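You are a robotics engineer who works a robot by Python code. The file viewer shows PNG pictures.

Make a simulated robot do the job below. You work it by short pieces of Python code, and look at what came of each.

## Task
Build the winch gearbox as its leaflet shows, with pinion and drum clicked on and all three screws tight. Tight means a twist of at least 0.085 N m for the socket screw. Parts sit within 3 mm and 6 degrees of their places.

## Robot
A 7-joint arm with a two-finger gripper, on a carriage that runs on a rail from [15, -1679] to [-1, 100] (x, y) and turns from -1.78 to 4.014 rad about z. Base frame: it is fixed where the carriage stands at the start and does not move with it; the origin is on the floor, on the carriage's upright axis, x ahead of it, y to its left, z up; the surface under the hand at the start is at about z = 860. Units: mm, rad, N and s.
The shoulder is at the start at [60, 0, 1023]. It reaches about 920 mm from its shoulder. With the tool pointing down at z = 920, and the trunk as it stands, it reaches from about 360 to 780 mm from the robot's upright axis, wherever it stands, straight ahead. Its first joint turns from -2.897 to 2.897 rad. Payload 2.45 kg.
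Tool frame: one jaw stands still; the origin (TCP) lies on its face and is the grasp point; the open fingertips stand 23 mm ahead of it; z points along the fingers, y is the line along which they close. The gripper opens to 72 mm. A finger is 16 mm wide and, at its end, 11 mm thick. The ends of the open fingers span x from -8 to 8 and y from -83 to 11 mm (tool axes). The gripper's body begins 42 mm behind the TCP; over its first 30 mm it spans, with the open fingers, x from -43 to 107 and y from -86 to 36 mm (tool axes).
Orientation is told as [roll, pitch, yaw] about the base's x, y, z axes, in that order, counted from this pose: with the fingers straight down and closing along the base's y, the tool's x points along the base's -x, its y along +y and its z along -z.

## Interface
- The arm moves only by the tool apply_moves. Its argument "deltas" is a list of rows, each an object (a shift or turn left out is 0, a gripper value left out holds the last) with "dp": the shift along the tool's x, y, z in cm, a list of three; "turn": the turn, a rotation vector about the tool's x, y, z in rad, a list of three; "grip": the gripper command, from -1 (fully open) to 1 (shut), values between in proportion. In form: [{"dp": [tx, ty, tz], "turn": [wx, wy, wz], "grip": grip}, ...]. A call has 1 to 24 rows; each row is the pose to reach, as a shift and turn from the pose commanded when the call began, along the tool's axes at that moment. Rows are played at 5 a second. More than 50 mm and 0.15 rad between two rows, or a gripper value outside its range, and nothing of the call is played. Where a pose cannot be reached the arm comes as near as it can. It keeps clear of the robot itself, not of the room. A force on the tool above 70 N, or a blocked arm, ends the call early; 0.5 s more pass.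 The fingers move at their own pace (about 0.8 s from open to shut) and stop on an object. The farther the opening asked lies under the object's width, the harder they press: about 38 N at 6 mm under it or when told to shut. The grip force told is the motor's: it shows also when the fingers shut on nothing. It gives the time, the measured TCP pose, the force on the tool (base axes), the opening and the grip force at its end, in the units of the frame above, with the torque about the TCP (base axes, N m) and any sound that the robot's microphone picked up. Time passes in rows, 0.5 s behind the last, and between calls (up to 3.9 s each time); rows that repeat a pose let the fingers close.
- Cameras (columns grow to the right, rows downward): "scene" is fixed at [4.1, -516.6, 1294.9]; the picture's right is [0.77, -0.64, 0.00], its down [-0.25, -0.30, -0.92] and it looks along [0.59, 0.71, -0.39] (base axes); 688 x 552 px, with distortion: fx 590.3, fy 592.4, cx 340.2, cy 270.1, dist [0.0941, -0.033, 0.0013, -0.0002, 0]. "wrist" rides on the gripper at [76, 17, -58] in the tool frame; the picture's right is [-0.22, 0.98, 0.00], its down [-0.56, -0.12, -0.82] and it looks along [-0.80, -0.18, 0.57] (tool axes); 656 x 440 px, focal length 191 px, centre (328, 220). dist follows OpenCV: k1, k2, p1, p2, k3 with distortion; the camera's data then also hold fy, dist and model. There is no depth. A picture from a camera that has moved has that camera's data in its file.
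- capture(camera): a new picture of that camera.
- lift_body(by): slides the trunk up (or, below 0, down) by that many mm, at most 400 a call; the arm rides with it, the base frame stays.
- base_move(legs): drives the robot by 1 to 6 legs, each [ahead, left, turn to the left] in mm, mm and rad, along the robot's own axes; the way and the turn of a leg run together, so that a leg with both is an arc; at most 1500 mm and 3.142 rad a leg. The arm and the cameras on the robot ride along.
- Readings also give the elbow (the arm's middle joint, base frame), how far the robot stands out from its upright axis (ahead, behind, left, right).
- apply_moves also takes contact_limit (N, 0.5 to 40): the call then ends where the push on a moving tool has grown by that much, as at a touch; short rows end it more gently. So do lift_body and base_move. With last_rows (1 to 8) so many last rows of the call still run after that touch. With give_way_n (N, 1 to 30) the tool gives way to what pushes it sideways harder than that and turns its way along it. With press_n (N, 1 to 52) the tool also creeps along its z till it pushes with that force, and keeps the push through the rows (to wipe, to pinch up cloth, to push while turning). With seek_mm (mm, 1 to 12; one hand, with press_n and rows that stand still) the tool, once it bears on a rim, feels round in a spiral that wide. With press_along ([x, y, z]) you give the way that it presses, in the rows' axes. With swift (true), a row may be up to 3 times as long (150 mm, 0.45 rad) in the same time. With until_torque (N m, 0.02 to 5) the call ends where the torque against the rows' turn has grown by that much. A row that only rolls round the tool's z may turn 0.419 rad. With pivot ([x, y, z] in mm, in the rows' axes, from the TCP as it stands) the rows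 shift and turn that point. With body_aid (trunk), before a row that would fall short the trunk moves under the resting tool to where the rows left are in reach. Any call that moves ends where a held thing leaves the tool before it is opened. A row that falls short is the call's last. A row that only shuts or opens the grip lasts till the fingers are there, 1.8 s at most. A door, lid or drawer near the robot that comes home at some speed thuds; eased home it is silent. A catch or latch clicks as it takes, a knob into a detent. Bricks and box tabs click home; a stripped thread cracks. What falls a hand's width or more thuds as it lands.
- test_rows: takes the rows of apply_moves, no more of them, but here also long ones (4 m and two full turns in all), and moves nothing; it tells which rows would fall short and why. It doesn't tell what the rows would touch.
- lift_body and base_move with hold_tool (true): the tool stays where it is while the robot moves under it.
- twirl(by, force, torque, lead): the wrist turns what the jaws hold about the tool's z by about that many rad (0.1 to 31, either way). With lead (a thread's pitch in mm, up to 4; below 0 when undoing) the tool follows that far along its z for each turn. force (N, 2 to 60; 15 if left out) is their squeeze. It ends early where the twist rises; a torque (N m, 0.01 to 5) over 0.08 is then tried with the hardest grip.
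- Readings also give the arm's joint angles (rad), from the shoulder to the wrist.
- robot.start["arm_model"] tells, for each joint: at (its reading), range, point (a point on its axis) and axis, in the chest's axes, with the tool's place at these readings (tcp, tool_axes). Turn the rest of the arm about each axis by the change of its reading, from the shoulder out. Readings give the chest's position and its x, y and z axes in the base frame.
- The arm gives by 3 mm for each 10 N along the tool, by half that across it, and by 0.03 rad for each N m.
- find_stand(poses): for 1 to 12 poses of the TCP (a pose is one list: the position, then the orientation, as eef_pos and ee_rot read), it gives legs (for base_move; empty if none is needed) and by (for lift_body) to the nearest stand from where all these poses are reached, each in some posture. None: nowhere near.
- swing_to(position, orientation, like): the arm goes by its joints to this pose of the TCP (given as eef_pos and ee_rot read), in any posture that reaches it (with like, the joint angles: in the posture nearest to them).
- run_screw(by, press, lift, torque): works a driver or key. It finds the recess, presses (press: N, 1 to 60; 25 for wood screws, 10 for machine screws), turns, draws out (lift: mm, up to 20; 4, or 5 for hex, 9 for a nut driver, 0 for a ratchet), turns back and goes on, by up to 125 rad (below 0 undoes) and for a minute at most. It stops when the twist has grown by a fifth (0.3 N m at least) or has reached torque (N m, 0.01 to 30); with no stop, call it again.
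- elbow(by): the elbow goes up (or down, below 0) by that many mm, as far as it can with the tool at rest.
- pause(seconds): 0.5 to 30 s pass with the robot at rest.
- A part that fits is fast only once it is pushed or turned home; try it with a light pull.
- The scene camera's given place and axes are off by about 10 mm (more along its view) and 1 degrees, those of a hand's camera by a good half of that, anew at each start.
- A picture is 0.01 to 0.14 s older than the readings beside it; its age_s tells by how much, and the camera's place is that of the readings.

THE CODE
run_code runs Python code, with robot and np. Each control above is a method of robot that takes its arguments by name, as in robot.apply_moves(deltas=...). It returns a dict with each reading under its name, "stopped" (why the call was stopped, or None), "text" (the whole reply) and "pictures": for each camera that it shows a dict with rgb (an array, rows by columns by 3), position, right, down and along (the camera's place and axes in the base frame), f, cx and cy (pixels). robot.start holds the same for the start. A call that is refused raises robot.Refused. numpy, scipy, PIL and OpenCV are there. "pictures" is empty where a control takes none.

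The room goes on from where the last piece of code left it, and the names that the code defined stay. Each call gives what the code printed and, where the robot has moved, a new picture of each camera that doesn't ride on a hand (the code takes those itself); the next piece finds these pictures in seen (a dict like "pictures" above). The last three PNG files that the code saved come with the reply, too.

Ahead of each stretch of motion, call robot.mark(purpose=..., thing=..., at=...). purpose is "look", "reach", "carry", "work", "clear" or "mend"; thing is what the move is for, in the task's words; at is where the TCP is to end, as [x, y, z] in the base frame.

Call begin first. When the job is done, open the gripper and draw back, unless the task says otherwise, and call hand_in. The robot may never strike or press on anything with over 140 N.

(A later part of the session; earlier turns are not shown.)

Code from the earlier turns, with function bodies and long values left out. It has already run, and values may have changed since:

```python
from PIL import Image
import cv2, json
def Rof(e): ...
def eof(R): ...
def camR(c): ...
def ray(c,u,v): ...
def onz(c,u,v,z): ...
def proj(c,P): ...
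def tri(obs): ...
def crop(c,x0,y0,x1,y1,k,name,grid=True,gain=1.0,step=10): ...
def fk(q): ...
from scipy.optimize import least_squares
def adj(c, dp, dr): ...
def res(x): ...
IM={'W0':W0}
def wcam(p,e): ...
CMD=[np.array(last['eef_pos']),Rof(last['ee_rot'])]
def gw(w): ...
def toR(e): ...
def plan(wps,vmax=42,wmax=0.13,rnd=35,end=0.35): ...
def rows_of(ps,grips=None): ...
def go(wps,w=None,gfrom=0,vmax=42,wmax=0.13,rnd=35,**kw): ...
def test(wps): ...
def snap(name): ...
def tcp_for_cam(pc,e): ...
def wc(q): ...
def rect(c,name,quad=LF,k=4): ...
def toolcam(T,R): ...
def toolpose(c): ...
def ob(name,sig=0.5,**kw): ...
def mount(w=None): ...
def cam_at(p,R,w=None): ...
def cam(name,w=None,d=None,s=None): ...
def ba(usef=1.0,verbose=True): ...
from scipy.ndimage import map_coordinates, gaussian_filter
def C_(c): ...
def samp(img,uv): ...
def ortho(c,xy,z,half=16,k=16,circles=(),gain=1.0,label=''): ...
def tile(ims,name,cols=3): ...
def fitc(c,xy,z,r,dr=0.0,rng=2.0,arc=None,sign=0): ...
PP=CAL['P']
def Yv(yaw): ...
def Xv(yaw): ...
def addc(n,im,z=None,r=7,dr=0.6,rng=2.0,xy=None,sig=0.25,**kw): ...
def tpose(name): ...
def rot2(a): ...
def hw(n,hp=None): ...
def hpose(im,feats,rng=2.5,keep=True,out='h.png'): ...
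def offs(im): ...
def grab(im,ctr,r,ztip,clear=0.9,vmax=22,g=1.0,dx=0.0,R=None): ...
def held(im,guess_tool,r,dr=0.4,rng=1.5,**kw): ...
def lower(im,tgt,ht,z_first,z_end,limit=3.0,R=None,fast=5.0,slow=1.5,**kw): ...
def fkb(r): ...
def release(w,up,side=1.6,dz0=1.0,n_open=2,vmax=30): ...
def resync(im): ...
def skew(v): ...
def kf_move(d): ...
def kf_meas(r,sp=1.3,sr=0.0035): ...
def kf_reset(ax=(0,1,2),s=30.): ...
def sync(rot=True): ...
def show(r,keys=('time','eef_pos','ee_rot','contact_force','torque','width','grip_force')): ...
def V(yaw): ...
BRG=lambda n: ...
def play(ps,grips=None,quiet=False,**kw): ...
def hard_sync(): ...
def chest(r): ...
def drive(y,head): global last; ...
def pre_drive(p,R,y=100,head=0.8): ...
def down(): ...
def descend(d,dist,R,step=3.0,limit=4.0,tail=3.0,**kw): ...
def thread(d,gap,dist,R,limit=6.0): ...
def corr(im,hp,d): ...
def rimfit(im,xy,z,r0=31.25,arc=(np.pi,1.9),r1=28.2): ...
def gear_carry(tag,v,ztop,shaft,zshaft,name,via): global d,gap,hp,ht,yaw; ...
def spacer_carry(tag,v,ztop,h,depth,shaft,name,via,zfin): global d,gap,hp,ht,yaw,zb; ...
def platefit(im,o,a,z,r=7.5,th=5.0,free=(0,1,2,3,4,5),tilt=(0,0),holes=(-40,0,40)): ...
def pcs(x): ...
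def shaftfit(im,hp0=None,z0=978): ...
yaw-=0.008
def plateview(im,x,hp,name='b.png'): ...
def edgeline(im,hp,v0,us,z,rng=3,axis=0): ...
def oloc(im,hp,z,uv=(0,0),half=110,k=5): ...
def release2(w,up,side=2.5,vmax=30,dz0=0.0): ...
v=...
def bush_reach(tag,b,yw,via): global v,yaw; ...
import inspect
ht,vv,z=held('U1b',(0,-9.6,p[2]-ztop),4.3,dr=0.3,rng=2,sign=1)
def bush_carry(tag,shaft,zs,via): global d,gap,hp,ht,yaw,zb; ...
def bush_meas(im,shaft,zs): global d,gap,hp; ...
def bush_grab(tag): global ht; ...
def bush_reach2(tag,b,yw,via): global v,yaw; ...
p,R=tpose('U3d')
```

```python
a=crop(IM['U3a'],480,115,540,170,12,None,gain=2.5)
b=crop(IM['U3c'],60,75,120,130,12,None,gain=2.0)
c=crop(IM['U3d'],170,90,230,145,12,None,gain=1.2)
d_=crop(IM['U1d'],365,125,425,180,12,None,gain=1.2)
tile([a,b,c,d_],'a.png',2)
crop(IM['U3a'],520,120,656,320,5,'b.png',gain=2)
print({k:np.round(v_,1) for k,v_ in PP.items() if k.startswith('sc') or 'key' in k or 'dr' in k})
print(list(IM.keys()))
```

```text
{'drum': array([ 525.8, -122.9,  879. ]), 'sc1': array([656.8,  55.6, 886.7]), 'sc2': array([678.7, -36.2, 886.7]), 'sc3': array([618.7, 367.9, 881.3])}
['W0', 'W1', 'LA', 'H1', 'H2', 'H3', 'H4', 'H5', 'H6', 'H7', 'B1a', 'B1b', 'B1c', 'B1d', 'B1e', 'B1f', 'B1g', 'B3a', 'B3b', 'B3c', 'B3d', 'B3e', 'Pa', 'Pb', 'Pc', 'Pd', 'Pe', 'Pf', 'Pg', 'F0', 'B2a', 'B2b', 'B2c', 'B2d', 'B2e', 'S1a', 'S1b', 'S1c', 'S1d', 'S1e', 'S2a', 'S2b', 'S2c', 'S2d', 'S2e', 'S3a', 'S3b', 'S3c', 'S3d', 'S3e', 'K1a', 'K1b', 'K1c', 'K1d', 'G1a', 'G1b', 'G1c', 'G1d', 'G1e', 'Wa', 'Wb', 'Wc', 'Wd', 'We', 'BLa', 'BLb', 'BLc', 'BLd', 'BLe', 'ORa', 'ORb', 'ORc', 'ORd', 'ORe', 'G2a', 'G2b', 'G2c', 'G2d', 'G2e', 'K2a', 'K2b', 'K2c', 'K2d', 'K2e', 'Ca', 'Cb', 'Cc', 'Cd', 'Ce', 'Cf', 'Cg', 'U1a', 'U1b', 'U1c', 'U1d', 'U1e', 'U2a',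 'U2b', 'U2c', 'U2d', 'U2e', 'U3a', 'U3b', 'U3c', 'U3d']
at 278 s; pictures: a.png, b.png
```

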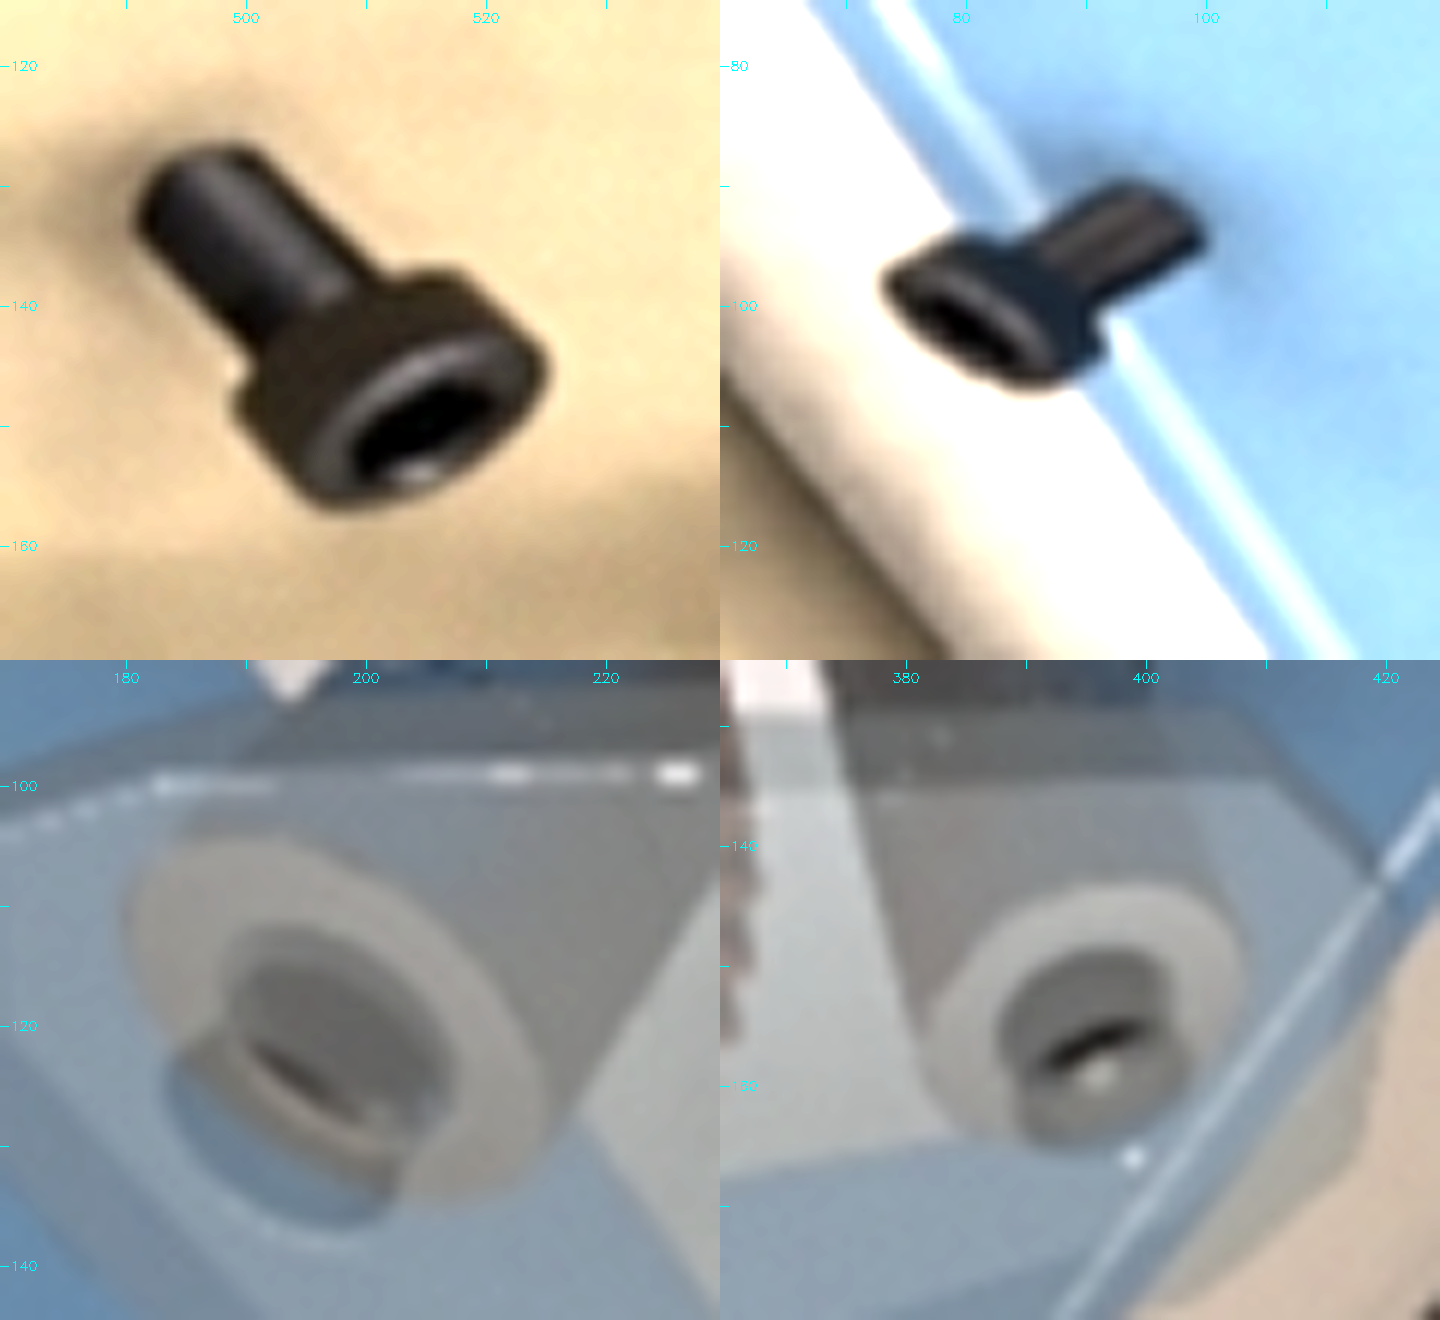

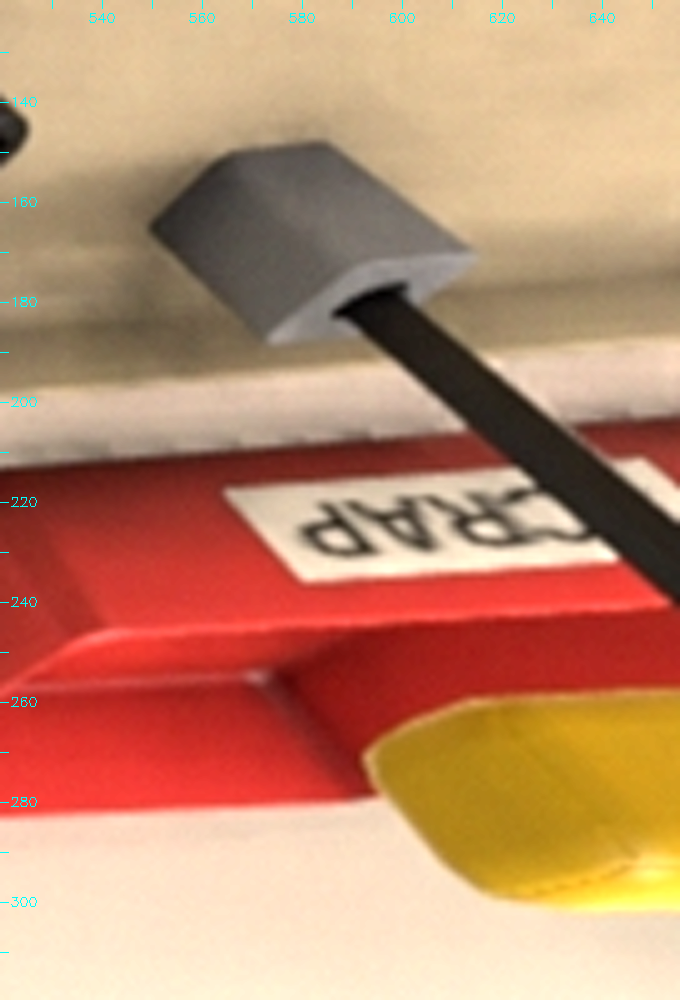

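```python
from scipy.spatial import ConvexHull
def cyl_poly(c,xy,r,z0,z1,n=40):
    t=np.linspace(0,2*np.pi,n,endpoint=False); P=np.c_[xy[0]+r*np.cos(t),xy[1]+r*np.sin(t)]
    uv=proj(c,np.r_[np.c_[P,np.full(n,z0)],np.c_[P,np.full(n,z1)]]); return uv
def sdist(uv,X):
    h=ConvexHull(uv); return (X@h.equations[:,:2].T+h.equations[:,2]).max(1)
def scr_sd(c,xy,z0,dim,X):
    rs,L,rh,H=dim
    return np.minimum(sdist(cyl_poly(c,xy,rs,z0,z0+L),X),sdist(cyl_poly(c,xy,rh,z0+L,z0+L+H),X))
def scr_data(im,xy,z0,pad=9):
    c=C_(im); uv=np.r_[cyl_poly(c,xy,5,z0,z0+22)]; x0,y0=np.maximum(uv.min(0)-pad,0).astype(int); x1,y1=(uv.max(0)+pad).astype(int)
    g=c['rgb'][y0:y1,x0:x1].astype(float).max(2); Y,X=np.mgrid[y0:y0+g.shape[0],x0:x0+g.shape[1]]
    bg=np.percentile(g,60); fg=np.percentile(g,5); a=np.clip((bg*0.8-g)/(bg*0.8-fg*1.0-0.25*(bg*0.8-fg)),0,1)
    return c,np.c_[X.ravel(),Y.ravel()].astype(float),a.ravel(),(x0,y0,x1,y1),g
def scr_show(im,xy,z0,dim,box,k=10):
    c=C_(im); x0,y0,x1,y1=box; a=crop(c,x0,y0,x1,y1,k,None,gain=2,grid=False)
    for r,za,zb_ in ((dim[0],z0,z0+dim[1]),(dim[2],z0+dim[1],z0+dim[1]+dim[3])):
        uv=cyl_poly(c,xy,r,za,zb_); h=ConvexHull(uv); cv2.polylines(a,[((uv[h.vertices]-[x0,y0]+.5)*k).astype(np.int32)],True,(255,0,255),1)
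    return a
def scr_fit(ims,xy,z0,dim,free=(0,1,2,3,4,5,6),shift=0.5,name='a.png'):
    D=[scr_data(i,xy,z0) for i in ims]; x=np.r_[xy[:2],z0,dim].astype(float); fr=list(free); n=len(fr)
    def res(y,s):
        q=x.copy(); q[fr]=y[:n]; out=[]
        for j,(c,X,a,_,_) in enumerate(D):
            sd=scr_sd(c,q[:2],q[2],q[3:],X+y[n+2*j:n+2*j+2]); out.append(1/(1+np.exp(np.clip(sd/s,-30,30)))-a)
        return np.r_[np.concatenate(out),y[n:]/max(shift,1e-3)*1.0]
    y=np.r_[x[fr],np.zeros(2*len(D))]
    for s in (1.5,0.7,0.35): y=least_squares(res,y,args=(s,),diff_step=None,loss='soft_l1',f_scale=0.5).x
    x[fr]=y[:n]; print('screw',x[:3],'dim',x[3:],'px shifts',y[n:])
    tile([scr_show(i,x[:2],x[2],x[3:],d[3]) for i,d in zip(ims,D)],name,4); return x
x2=scr_fit(['U3a','U3b','U1a','S'],(678.7,-36.2),865,(2.7,16,4.7,5.5),name='a.png')
x3=scr_fit(['U3c','U2c','U1c','U1a','U2a','S'],(618.7,367.9),861,(2.7,16,4.7,5.5),name='b.png')
x1=scr_fit(['U1a','U2a','S'],(656.8,55.6),865,x2[3:],free=(0,1,2),name='c.png')
```

```text
screw [679.27 -35.91 865.58] dim [ 2.78 15.4   4.64  5.58] px shifts [-0.73 -0.96  0.4   1.1   0.02 -0.35 -0.35 -0.11]
screw [619.84 368.49 861.73] dim [ 2.79 15.08  4.41  5.3 ] px shifts [ 0.7   0.3  -0.05 -0.05 -1.08 -0.07  0.03 -0.15 -0.04 -0.23  0.04 -0.6 ]
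screw [658.5   56.73 869.35] dim [ 2.78 15.4   4.64  5.58] px shifts [-0.06 -0.06 -0.1  -0.11 -0.1  -2.48]
at 278 s; pictures: c.png
```

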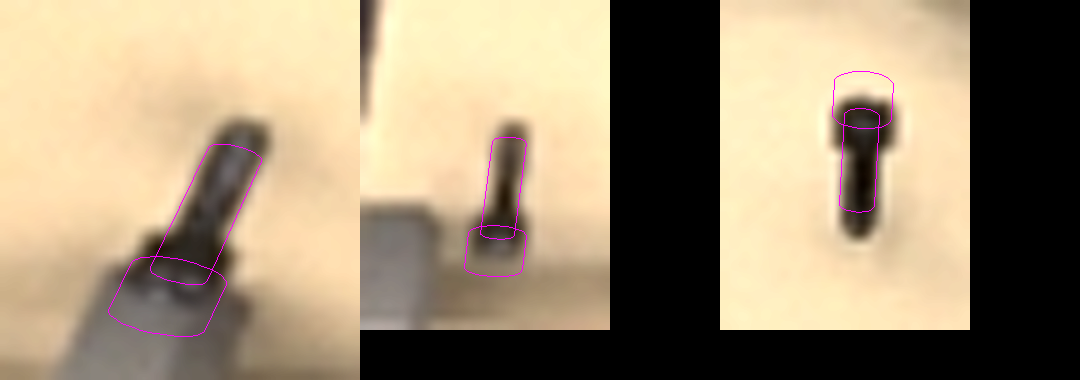

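View a.png

```text
The path a.png is not an absolute path, it should start with `/`. Maybe you meant /a.png?
```

```python
ims=[]
for nm,xx in (('U3a',x2),('U3b',x2),('U3c',x3),('U1a',x3)):
    d_=scr_data(nm,xx[:2],xx[2]); ims.append(scr_show(nm,xx[:2],xx[2],xx[3:],d_[3],k=9))
tile(ims,'fit.png',2)
```

```text
at 278 s; pictures: fit.png
```

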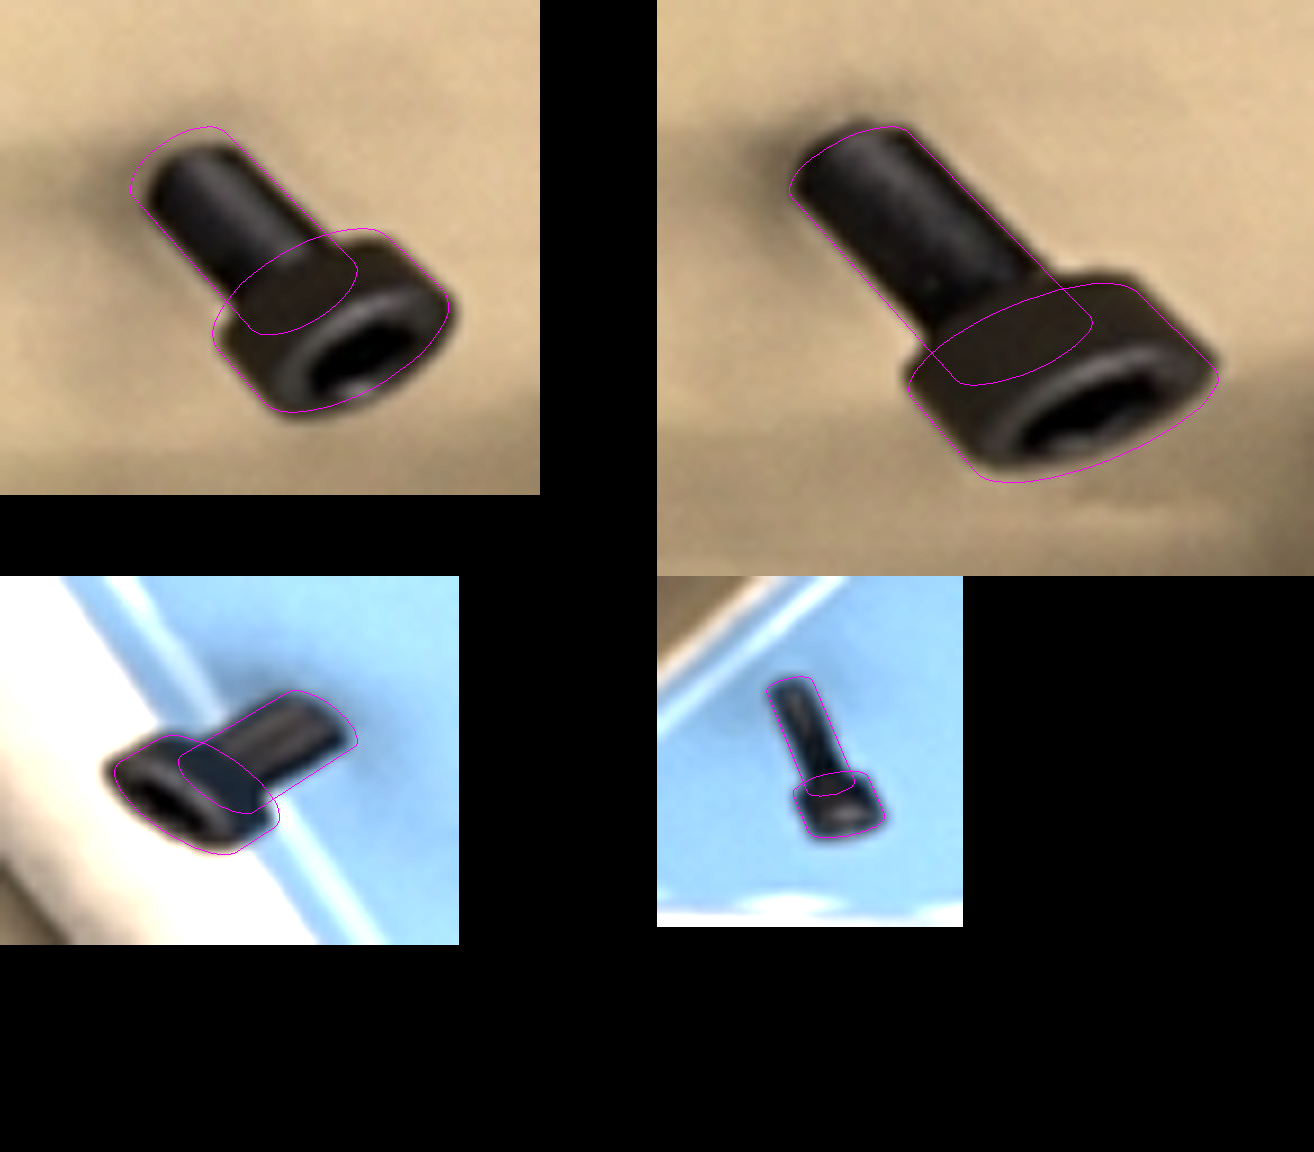

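```python
robot.mark(purpose='clear',thing='bush',at=[CMD[0][0],CMD[0][1],1020])
release(26,21,side=1.6,dz0=1.5)
snap('U3e')
DIM=np.array([2.65,15.7,4.4,5.2])
def scr_reach(tag,xy,z0,yw,via):
    global yaw,xs
    yaw=yw; T=np.r_[xy[:2],0]+Yv(yaw)*8.5; T[2]=z0+21+23+9
    robot.mark(purpose='reach',thing='screw',at=[T[0],T[1],z0+21+16])
    go(via+[([T[0],T[1]+3,T[2]+45],V(yaw)),(T,V(yaw))],w=19,gfrom=0.2,vmax=46,wmax=0.14,rnd=30)
    c=snap(tag+'a'); crop(c,0,0,656,440,2,'a.png',step=20)
scr_reach('C1',(619.8,368.5),861.2,0.494,[([580,490,1024],V(0.494)),([608,410,995],V(0.494))])
crop(IM['U3e'],178,40,528,260,3,'c.png')
crop(IM['C1a'],270,120,360,200,10,'b.png',gain=1.8)
```

```text
time=279.0  eef_pos=[547.5, 580.5, 1018.9]  ee_rot=[0.0, -0.003, 0.494]  contact_force=[0.3, 0.1, -0.6]  torque=[0.0, -0.06, 0.0]  width=25.6  grip_force=0.0 | stopped: None
   aim [ 548.13  580.75 1018.86] meas-aim [-0.63 -0.25  0.04] cmd [ 548.05  580.72 1018.87] rot mrad [-0.   -0.12]
time=281.0  eef_pos=[615.3, 375.2, 913.6]  ee_rot=[0.0, -0.001, 0.496]  contact_force=[-0.7, 0.2, 0.3]  torque=[0.04, 0.04, -0.01]  width=18.5  grip_force=0.0 | stopped: None
   aim [615.77 375.98 914.2 ] meas-aim [-0.47 -0.78 -0.6 ] cmd [615.71 375.9  914.13] rot mrad [-0.   -0.01]
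at 281 s; pictures: scene, a.png, c.png, b.png
```

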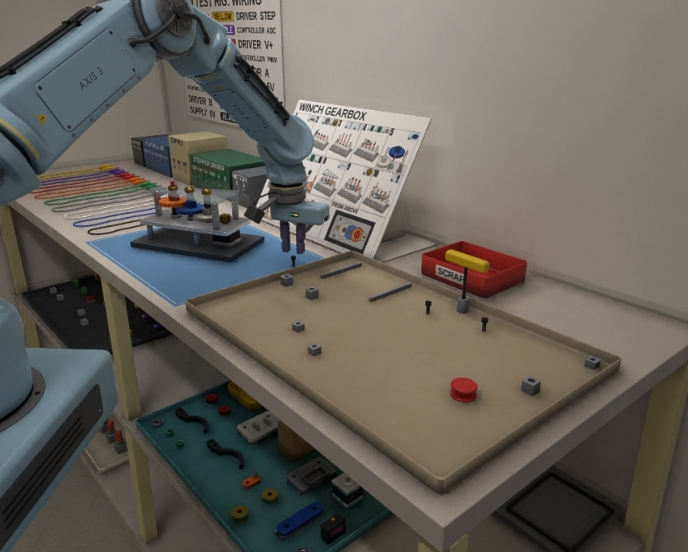

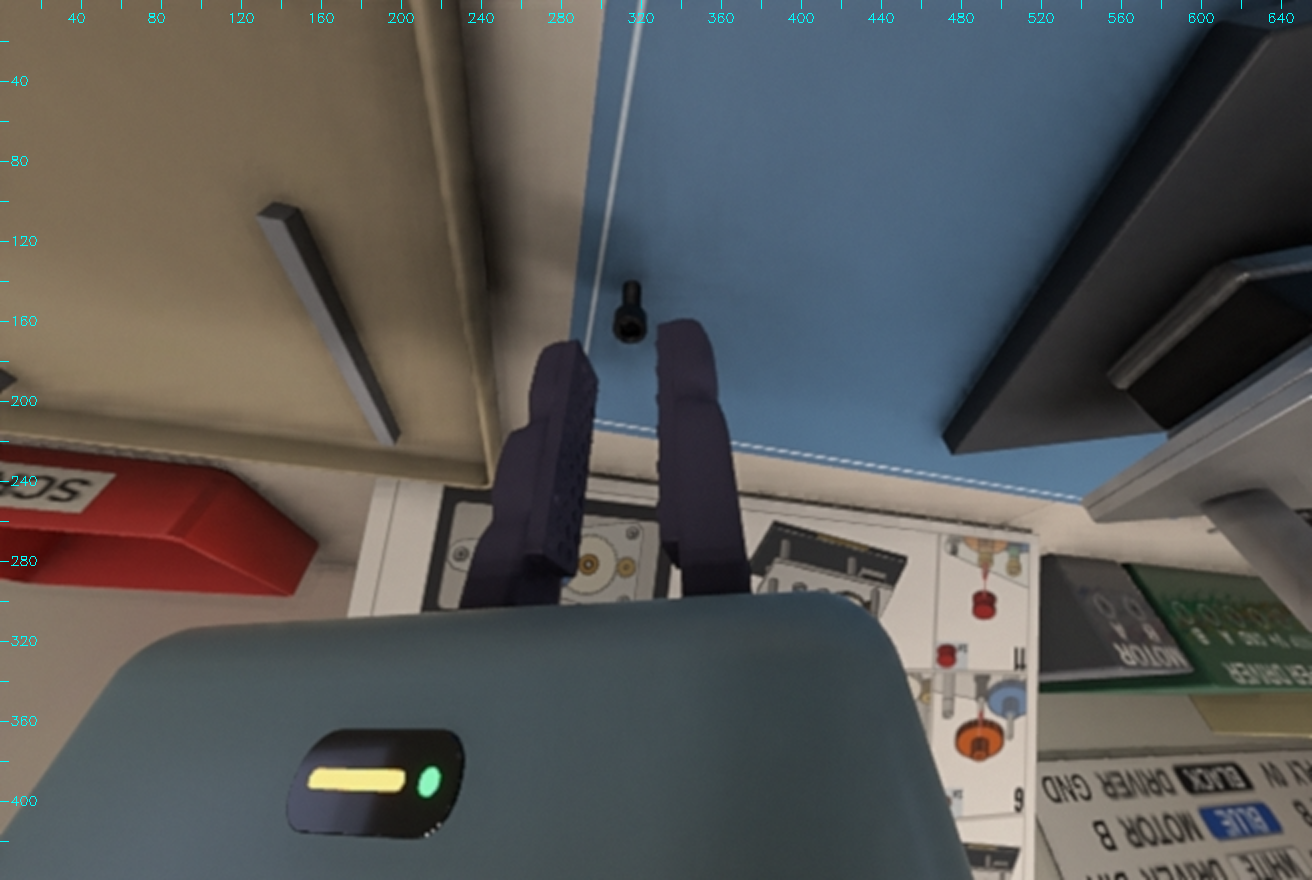

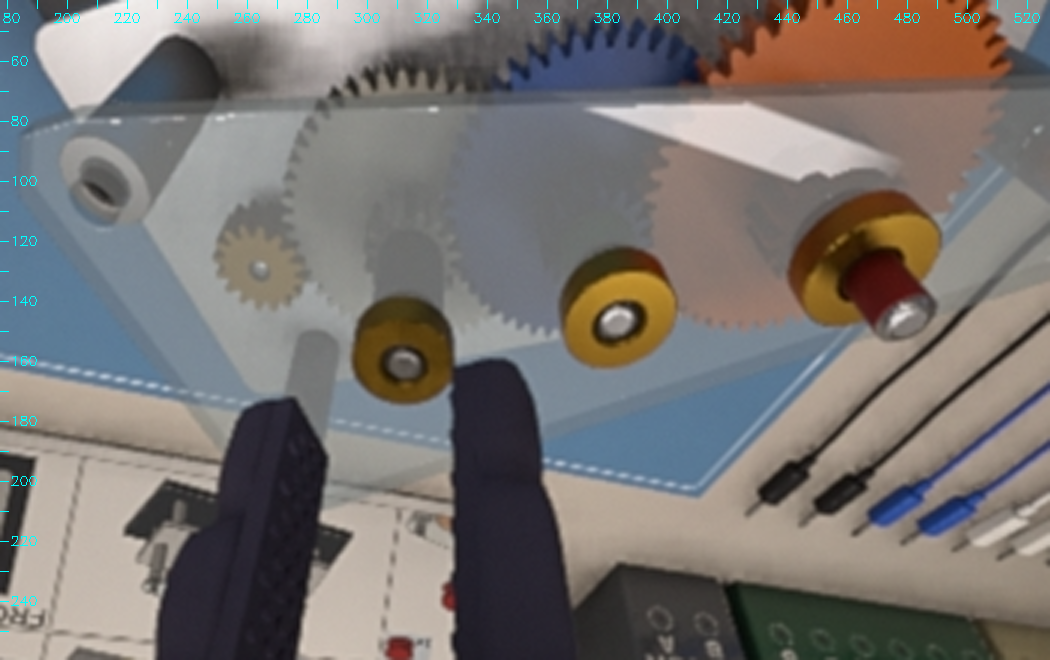

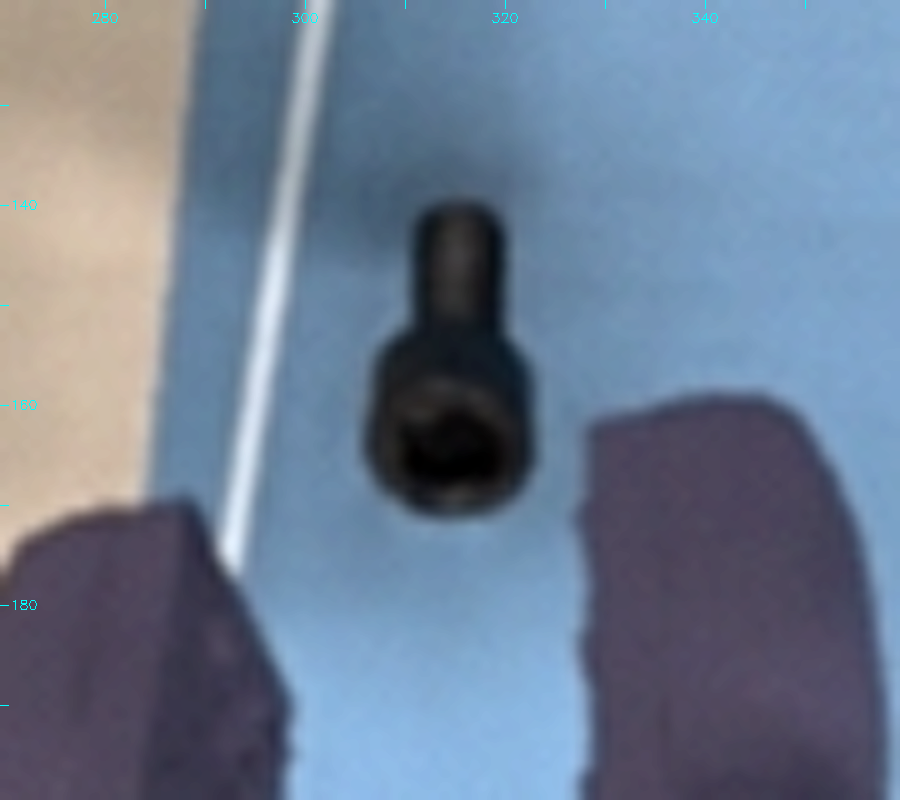

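```python
def scr_outline(c,top,ax,dim,n=48):
    """outline points (px) and normals; top: centre of head's top, ax: unit vector from head to tip"""
    rs,L,rh,H=dim; e1=np.cross(ax,[0,1,0.01]); e1/=np.linalg.norm(e1); e2=np.cross(ax,e1)
    t=np.linspace(0,2*np.pi,n,endpoint=False); U=np.cos(t)[:,None]*e1+np.sin(t)[:,None]*e2
    A=proj(c,np.r_[top+(rh-.35)*U,top+rh*U+ax*.35,top+rh*U+ax*H]); B=proj(c,np.r_[top+rs*U+ax*H,top+rs*U+ax*(H+L-.6),top+(rs-.6)*U+ax*(H+L)])
    out=[];nr=[];part=[]
    for j,(P,Q) in enumerate(((A,B),(B,A))):
        h=ConvexHull(P); v_=P[h.vertices]; v2=np.r_[v_,v_[:1]]; s=np.r_[0,np.cumsum(np.linalg.norm(np.diff(v2,axis=0),axis=1))]
        i0=np.argmin(v_[:,1]); ss=(np.linspace(0,s[-1],70,endpoint=False)+s[i0])%s[-1]
        f=lambda q:np.c_[np.interp(q%s[-1],s,v2[:,0]),np.interp(q%s[-1],s,v2[:,1])]
        p_=f(ss); tg=f(ss+.5)-f(ss-.5); tg/=np.linalg.norm(tg,axis=1)[:,None]; nn=np.c_[tg[:,1],-tg[:,0]]
        k=sdist(Q,p_)>1.0; out.append(p_[k]); nr.append(nn[k]); part.append(np.full(k.sum(),j))
    return np.concatenate(out),np.concatenate(nr),np.concatenate(part)
def scr_edge(im,top,dim=None,free=(0,1),tilt=(0,0),rng=3.5,mask=None,out='b.png',prior=None,k=10):
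    c=C_(im); img=gaussian_filter(c['rgb'].astype(float).mean(2),0.4); dim=DIM if dim is None else dim
    from scipy.ndimage import map_coordinates as mc
    x=np.r_[top,tilt,dim].astype(float); x0=x.copy(); fr=list(free)
    axf=lambda q:np.array([q[3]/20,q[4]/20,-1])/np.linalg.norm([q[3]/20,q[4]/20,1])
    ds=np.arange(-rng,rng+.01,0.1)
    for it in range(7):
        P,N,part=scr_outline(c,x[:3],axf(x),x[5:]); w=rng if it<2 else (2 if it<4 else 1.2)
        if mask is not None: kk=mask(P); P,N,part=P[kk],N[kk],part[kk]
        S=np.array([mc(img,[(P+d*N)[:,1],(P+d*N)[:,0]],order=3,prefilter=True) for d in (0,)]) if False else None
        Q=P[:,None]+ds[None,:,None]*N[:,None]; f=lambda e:mc(img,[(Q+e*N[:,None])[...,1],(Q+e*N[:,None])[...,0]],order=3)
        G=f(.5)-f(-.5); G[:,np.abs(ds)>w]=-1e9; j=G.argmax(1); g=G.max(1); E=P+ds[j][:,None]*N; ok=g>max(4,0.25*np.median(g)); E,part=E[ok],part[ok]
        def res(y):
            q=x.copy(); q[fr]=y; rs,L,rh,H=q[5:]; ax=axf(q); e1=np.cross(ax,[0,1,0.01]); e1/=np.linalg.norm(e1); e2=np.cross(ax,e1)
            t=np.linspace(0,2*np.pi,48,endpoint=False); U=np.cos(t)[:,None]*e1+np.sin(t)[:,None]*e2; tp=q[:3]
            A=proj(c,np.r_[tp+(rh-.35)*U,tp+rh*U+ax*.35,tp+rh*U+ax*H]); B=proj(c,np.r_[tp+rs*U+ax*H,tp+rs*U+ax*(H+L-.6),tp+(rs-.6)*U+ax*(H+L)])
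            r=np.where(part==0,sdist(A,E),sdist(B,E)); return r if prior is None else np.r_[r,(q-x0)/np.array(prior)*0.6]
        s=least_squares(res,x[fr],loss='soft_l1',f_scale=0.3,diff_step=1e-6,x_scale=1); x[fr]=s.x
    P,N,part=scr_outline(c,x[:3],axf(x),x[5:]); x0_,y0_=(P.min(0)-14).astype(int); x1_,y1_=(P.max(0)+14).astype(int)
    a=crop(c,x0_,y0_,x1_,y1_,k,None,gain=2,grid=False)
    for p_ in P: cv2.circle(a,tuple(((p_-[x0_,y0_]+.5)*k).astype(int)),1,(255,0,255),-1)
    for p_ in E: cv2.circle(a,tuple(((p_-[x0_,y0_]+.5)*k).astype(int)),1,(0,255,0),-1)
    if out: Image.fromarray(a).save(out)
    tip=x[:3]+axf(x)*(x[6]+x[8]); print(im,'top',x[:3],'tip',tip,'dim',x[5:],'rms %.2f'%np.sqrt(np.mean(s.fun**2)),len(E)); return x[:3],tip,x[5:],a
top,tip,dm,a=scr_edge('C1a',(619.8,368.5,882.2),free=(0,1,5,6,7,8),out=None)
top2,tip2,dm2,b=scr_edge('C1a',(619.8,368.5,882.2),dim=np.array([2.5,16,4.25,5]),free=(0,1,2),out=None)
_,_,dm3,c=scr_edge('U3b',(679.3,-35.9,886.3),free=(0,1,5,6,7,8),out=None,k=8)
_,_,dm3,d_=scr_edge('U3a',(679.3,-35.9,886.3),free=(0,1,5,6,7,8),out=None,k=8)
tile([a,b,c,d_],'b.png',2); p,R=tpose('C1a'); print(R.T@(top-p),offs('C1a'))
```

```text
C1a top [619.   367.95 882.2 ] tip [619.   367.95 861.31] dim [ 2.8  15.02  4.65  5.87] rms 0.11 91
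C1a top [614.83 367.23 887.67] tip [614.83 367.23 866.67] dim [ 2.5  16.    4.25  5.  ] rms 0.38 93
U3b top [678.85 -36.09 886.3 ] tip [678.85 -36.09 864.76] dim [ 2.74 15.79  4.73  5.75] rms 0.22 103
U3a top [680.47 -34.37 886.3 ] tip [680.47 -34.37 864.85] dim [ 2.76 15.52  4.71  5.93] rms 0.16 97
[ 0.32 -8.38 31.53] [-0.46 -0.41 -0.4 ]
at 281 s; pictures: b.png
```

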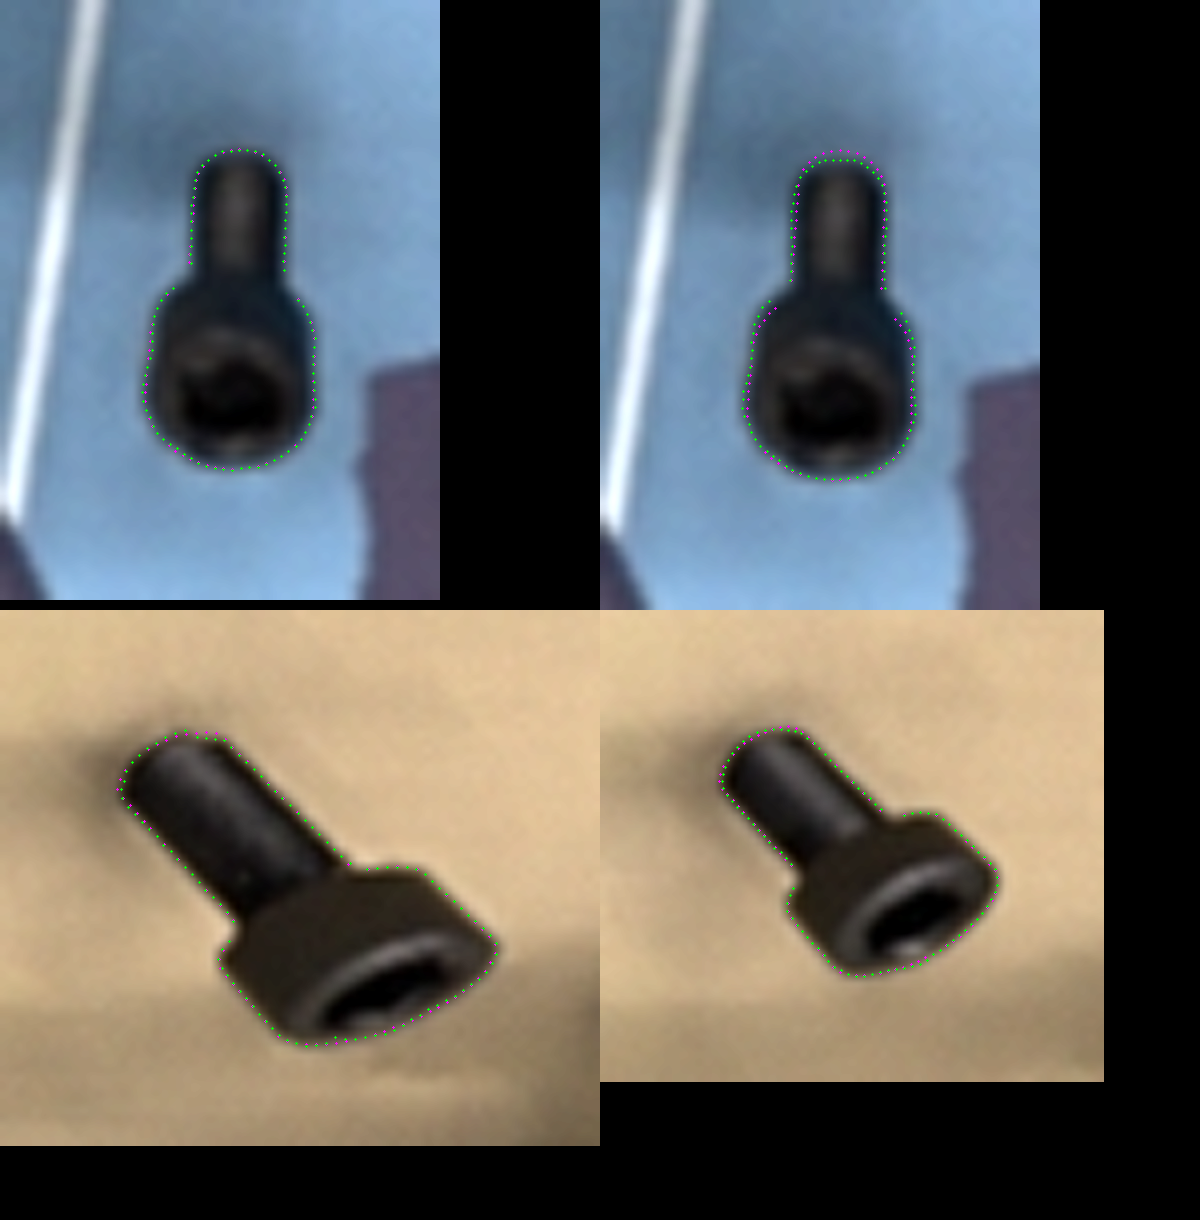

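```python
src=inspect.getsource(scr_edge).replace("img=gaussian_filter(c['rgb'].astype(float).mean(2),0.4)","img=gaussian_filter(400*(c['rgb'].astype(float).mean(2)/255)**GAM,0.4)").replace("g>max(4,","g>max(1.5,")
GAM=2.2
exec(src); SRC_SCR=src
top,tip,dm,a=scr_edge('C1a',(619,368,882.5),free=(0,1,5,6,7,8),out=None)
_,_,dm3,c=scr_edge('U3b',(679.3,-35.9,886.8),free=(0,1,5,6,7,8),out=None,k=8)
_,_,dm3,d_=scr_edge('U3a',(679.3,-35.9,886.8),free=(0,1,5,6,7,8),out=None,k=8)
DIM=np.array([2.9,15.8,4.85,6.0])
top,tip,dm,b=scr_edge('C1a',(619,368,882.5),free=(0,1,2),out=None)
top,tip,dm,b=scr_edge('C1a',(619,368,882.5),free=(0,1),out=None)
p,R=tpose('C1a'); print(R.T@(top-p))
```

```text
C1a top [618.74 367.95 882.5 ] tip [618.74 367.95 861.8 ] dim [ 2.99 14.83  4.83  5.87] rms 0.12 91
U3b top [678.33 -36.75 886.8 ] tip [678.33 -36.75 865.26] dim [ 2.88 15.66  4.81  5.88] rms 0.21 101
U3a top [680.14 -34.81 886.8 ] tip [680.14 -34.81 865.31] dim [ 2.92 15.38  4.83  6.11] rms 0.17 96
C1a top [619.92 368.16 881.16] tip [619.92 368.16 859.36] dim [ 2.9  15.8   4.85  6.  ] rms 0.21 91
C1a top [618.88 367.97 882.5 ] tip [618.88 367.97 860.7 ] dim [ 2.9  15.8   4.85  6.  ] rms 0.28 91
[ 0.41 -8.31 31.23]
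at 281 s; pictures: none, as the robot has not moved
```

```python
DIM=np.array([2.95,15.4,4.85,6.0])
grab('C1a',(618.85,367.97),5.0,875.2,clear=1.2,R=V(yaw),vmax=12)
snap('C1b'); p,R=tpose('C1b'); print(p,offs('C1b'))
crop(IM['C1b'],270,120,360,220,10,'a.png',gain=1.8)
```

```text
time=282.4  eef_pos=[618.2, 372.8, 898.7]  ee_rot=[0.0, -0.001, 0.496]  contact_force=[-0.4, 0.1, -0.1]  torque=[0.03, 0.01, 0.0]  width=8.4  grip_force=37.3 | stopped: None
   > mean force: [0.15, 0.53, 0.23]
   aim [616.82 372.99 898.6 ] meas-aim [ 1.38 -0.19  0.1 ] cmd [616.99 372.97 898.61] rot mrad [-0.01 -0.05]
[617.11 373.22 899.14] [0.12 0.24 0.53]
at 282 s; pictures: scene, a.png
```

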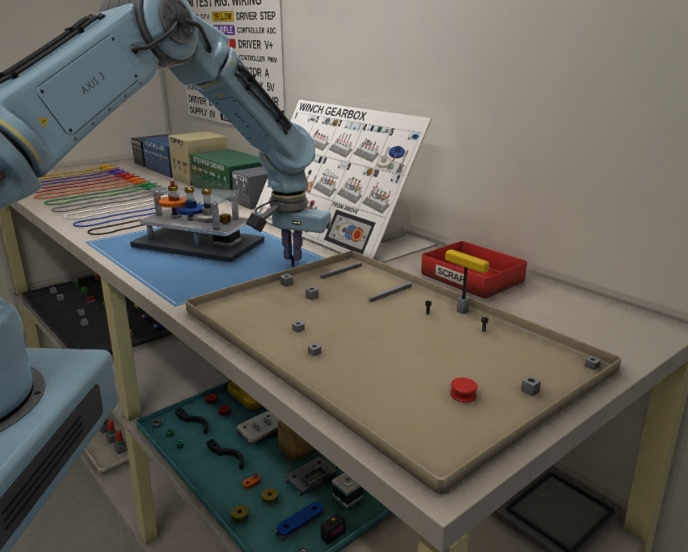

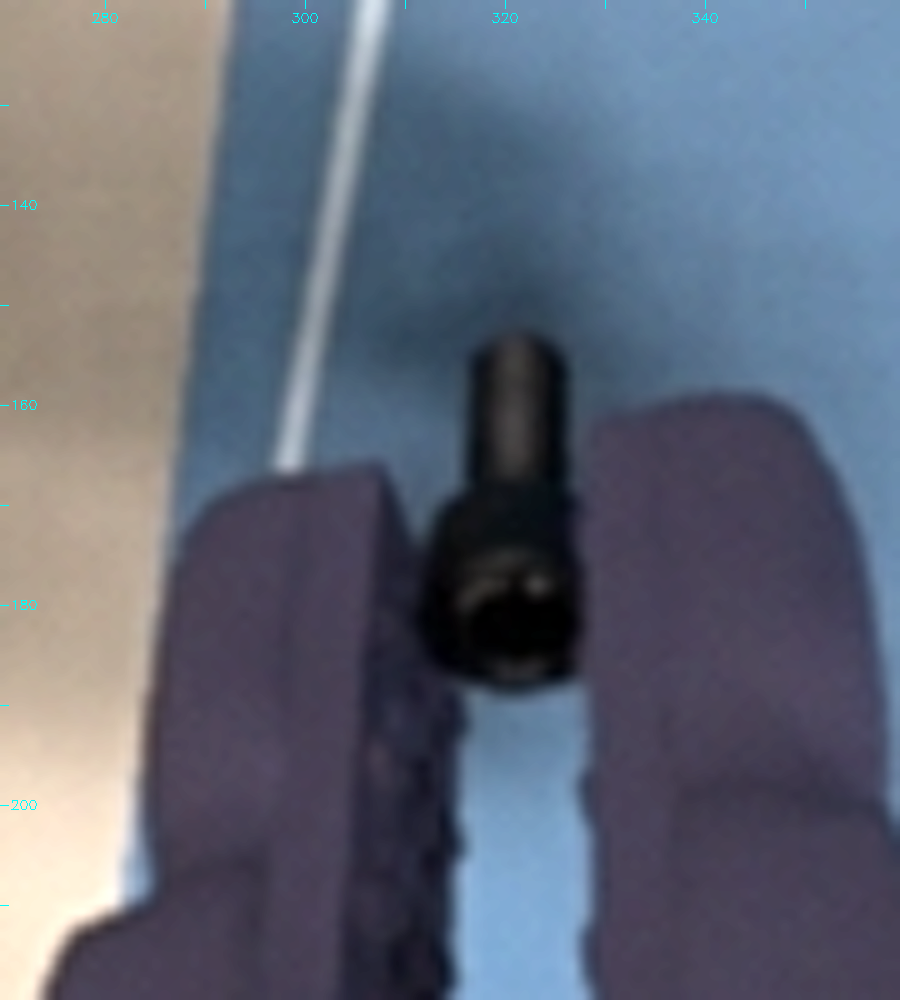

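```python
msk=lambda P:(P[:,1]<166)|((P[:,1]>185)&(P[:,0]>317)&(P[:,0]<325.5))|((P[:,1]<173)&(P[:,0]<318))
def scr_held(im,ztool,out='b.png'):
    p,R=tpose(im); g=p+R@np.array([0,-4.2,ztool])
    top,tip,dm,a=scr_edge(im,g,free=(0,1,3,4),mask=msk,rng=2.5,out=out,prior=[5,5,5,1.5,1.5,1,1,1,1])
    print('tool: top',R.T@(top-p),'tip',R.T@(tip-p)); return R.T@(top-p),R.T@(tip-p)
p,R=tpose('C1b'); st,sp=scr_held('C1b',p[2]-882.5)
for n in ('post3','post1','post2'):
    t=np.r_[hw(n),1010]
    test([(t+Yv(0.494)*4.2,V(0.494))]+[(t+Yv(y_)*4.2,V(y_)) for y_ in (-0.5,-1.5,-2.5)])
```

```text
C1b top [618.95 368.96 882.5 ] tip [618.85 369.1  861.1 ] dim [ 2.95 15.4   4.85  6.  ] rms 0.12 48
tool: top [ 0.42 -4.61 16.64] tip [ 0.47 -4.44 38.04]
every row is in reach
every row is in reach
every row is in reach
at 282 s; pictures: scene, b.png
```

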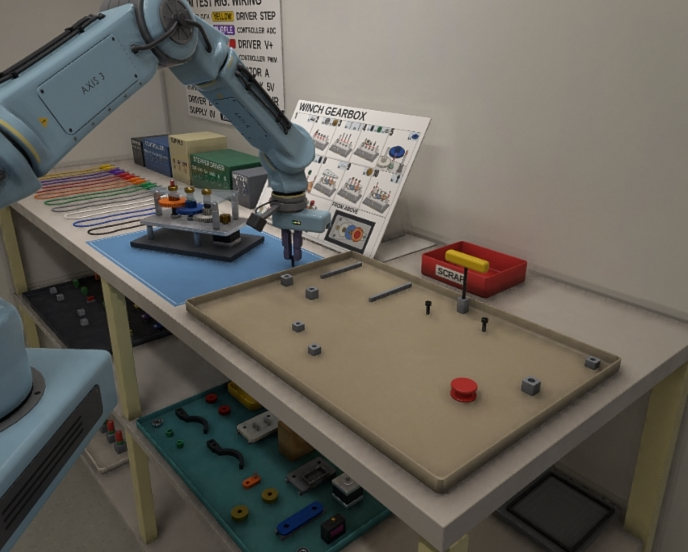

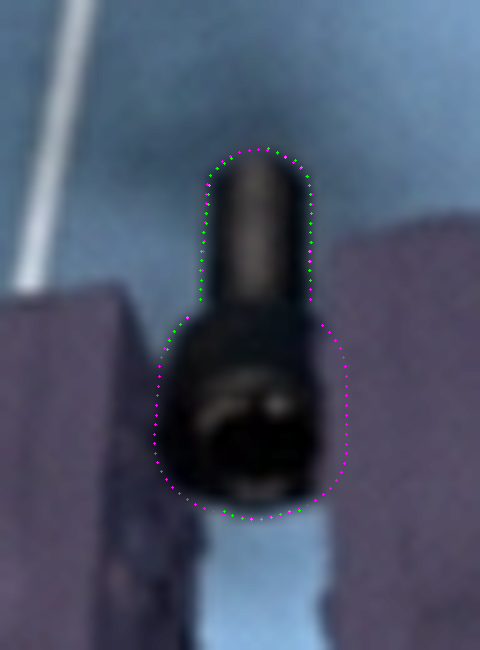

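```python
def scr_carry(tag,post,via,yw=0.494):
    global yaw
    yaw=yw; t=np.r_[hw(post),974+9]-V(yaw)@sp
    robot.mark(purpose='carry',thing='screw',at=[t[0],t[1],1004])
    p=CMD[0].copy(); R0=CMD[1].copy()
    go([(p+[0,2,50],R0)]+via+[([t[0],t[1],t[2]+16],V(yaw)),(t,V(yaw))],vmax=44,rnd=22)
    c=snap(tag+'c'); crop(c,0,0,656,440,2,'a.png',step=20)
    crop(c,280,110,360,210,10,'b.png',gain=1.3)
scr_carry('C1','post3',[([611,455,1036],V(0.494))])
```

```text
time=284.7  eef_pos=[603.7, 557.2, 1022.4]  ee_rot=[0.0, -0.001, 0.496]  contact_force=[-0.1, -0.5, -0.4]  torque=[0.02, 0.03, 0.0]  width=8.4  grip_force=37.6 | stopped: None
   aim [ 602.74  556.   1021.04] meas-aim [0.96 1.2  1.36] cmd [ 602.84  556.13 1021.2 ] rot mrad [ 0.02 -0.04]
at 285 s; pictures: scene, a.png, b.png
```

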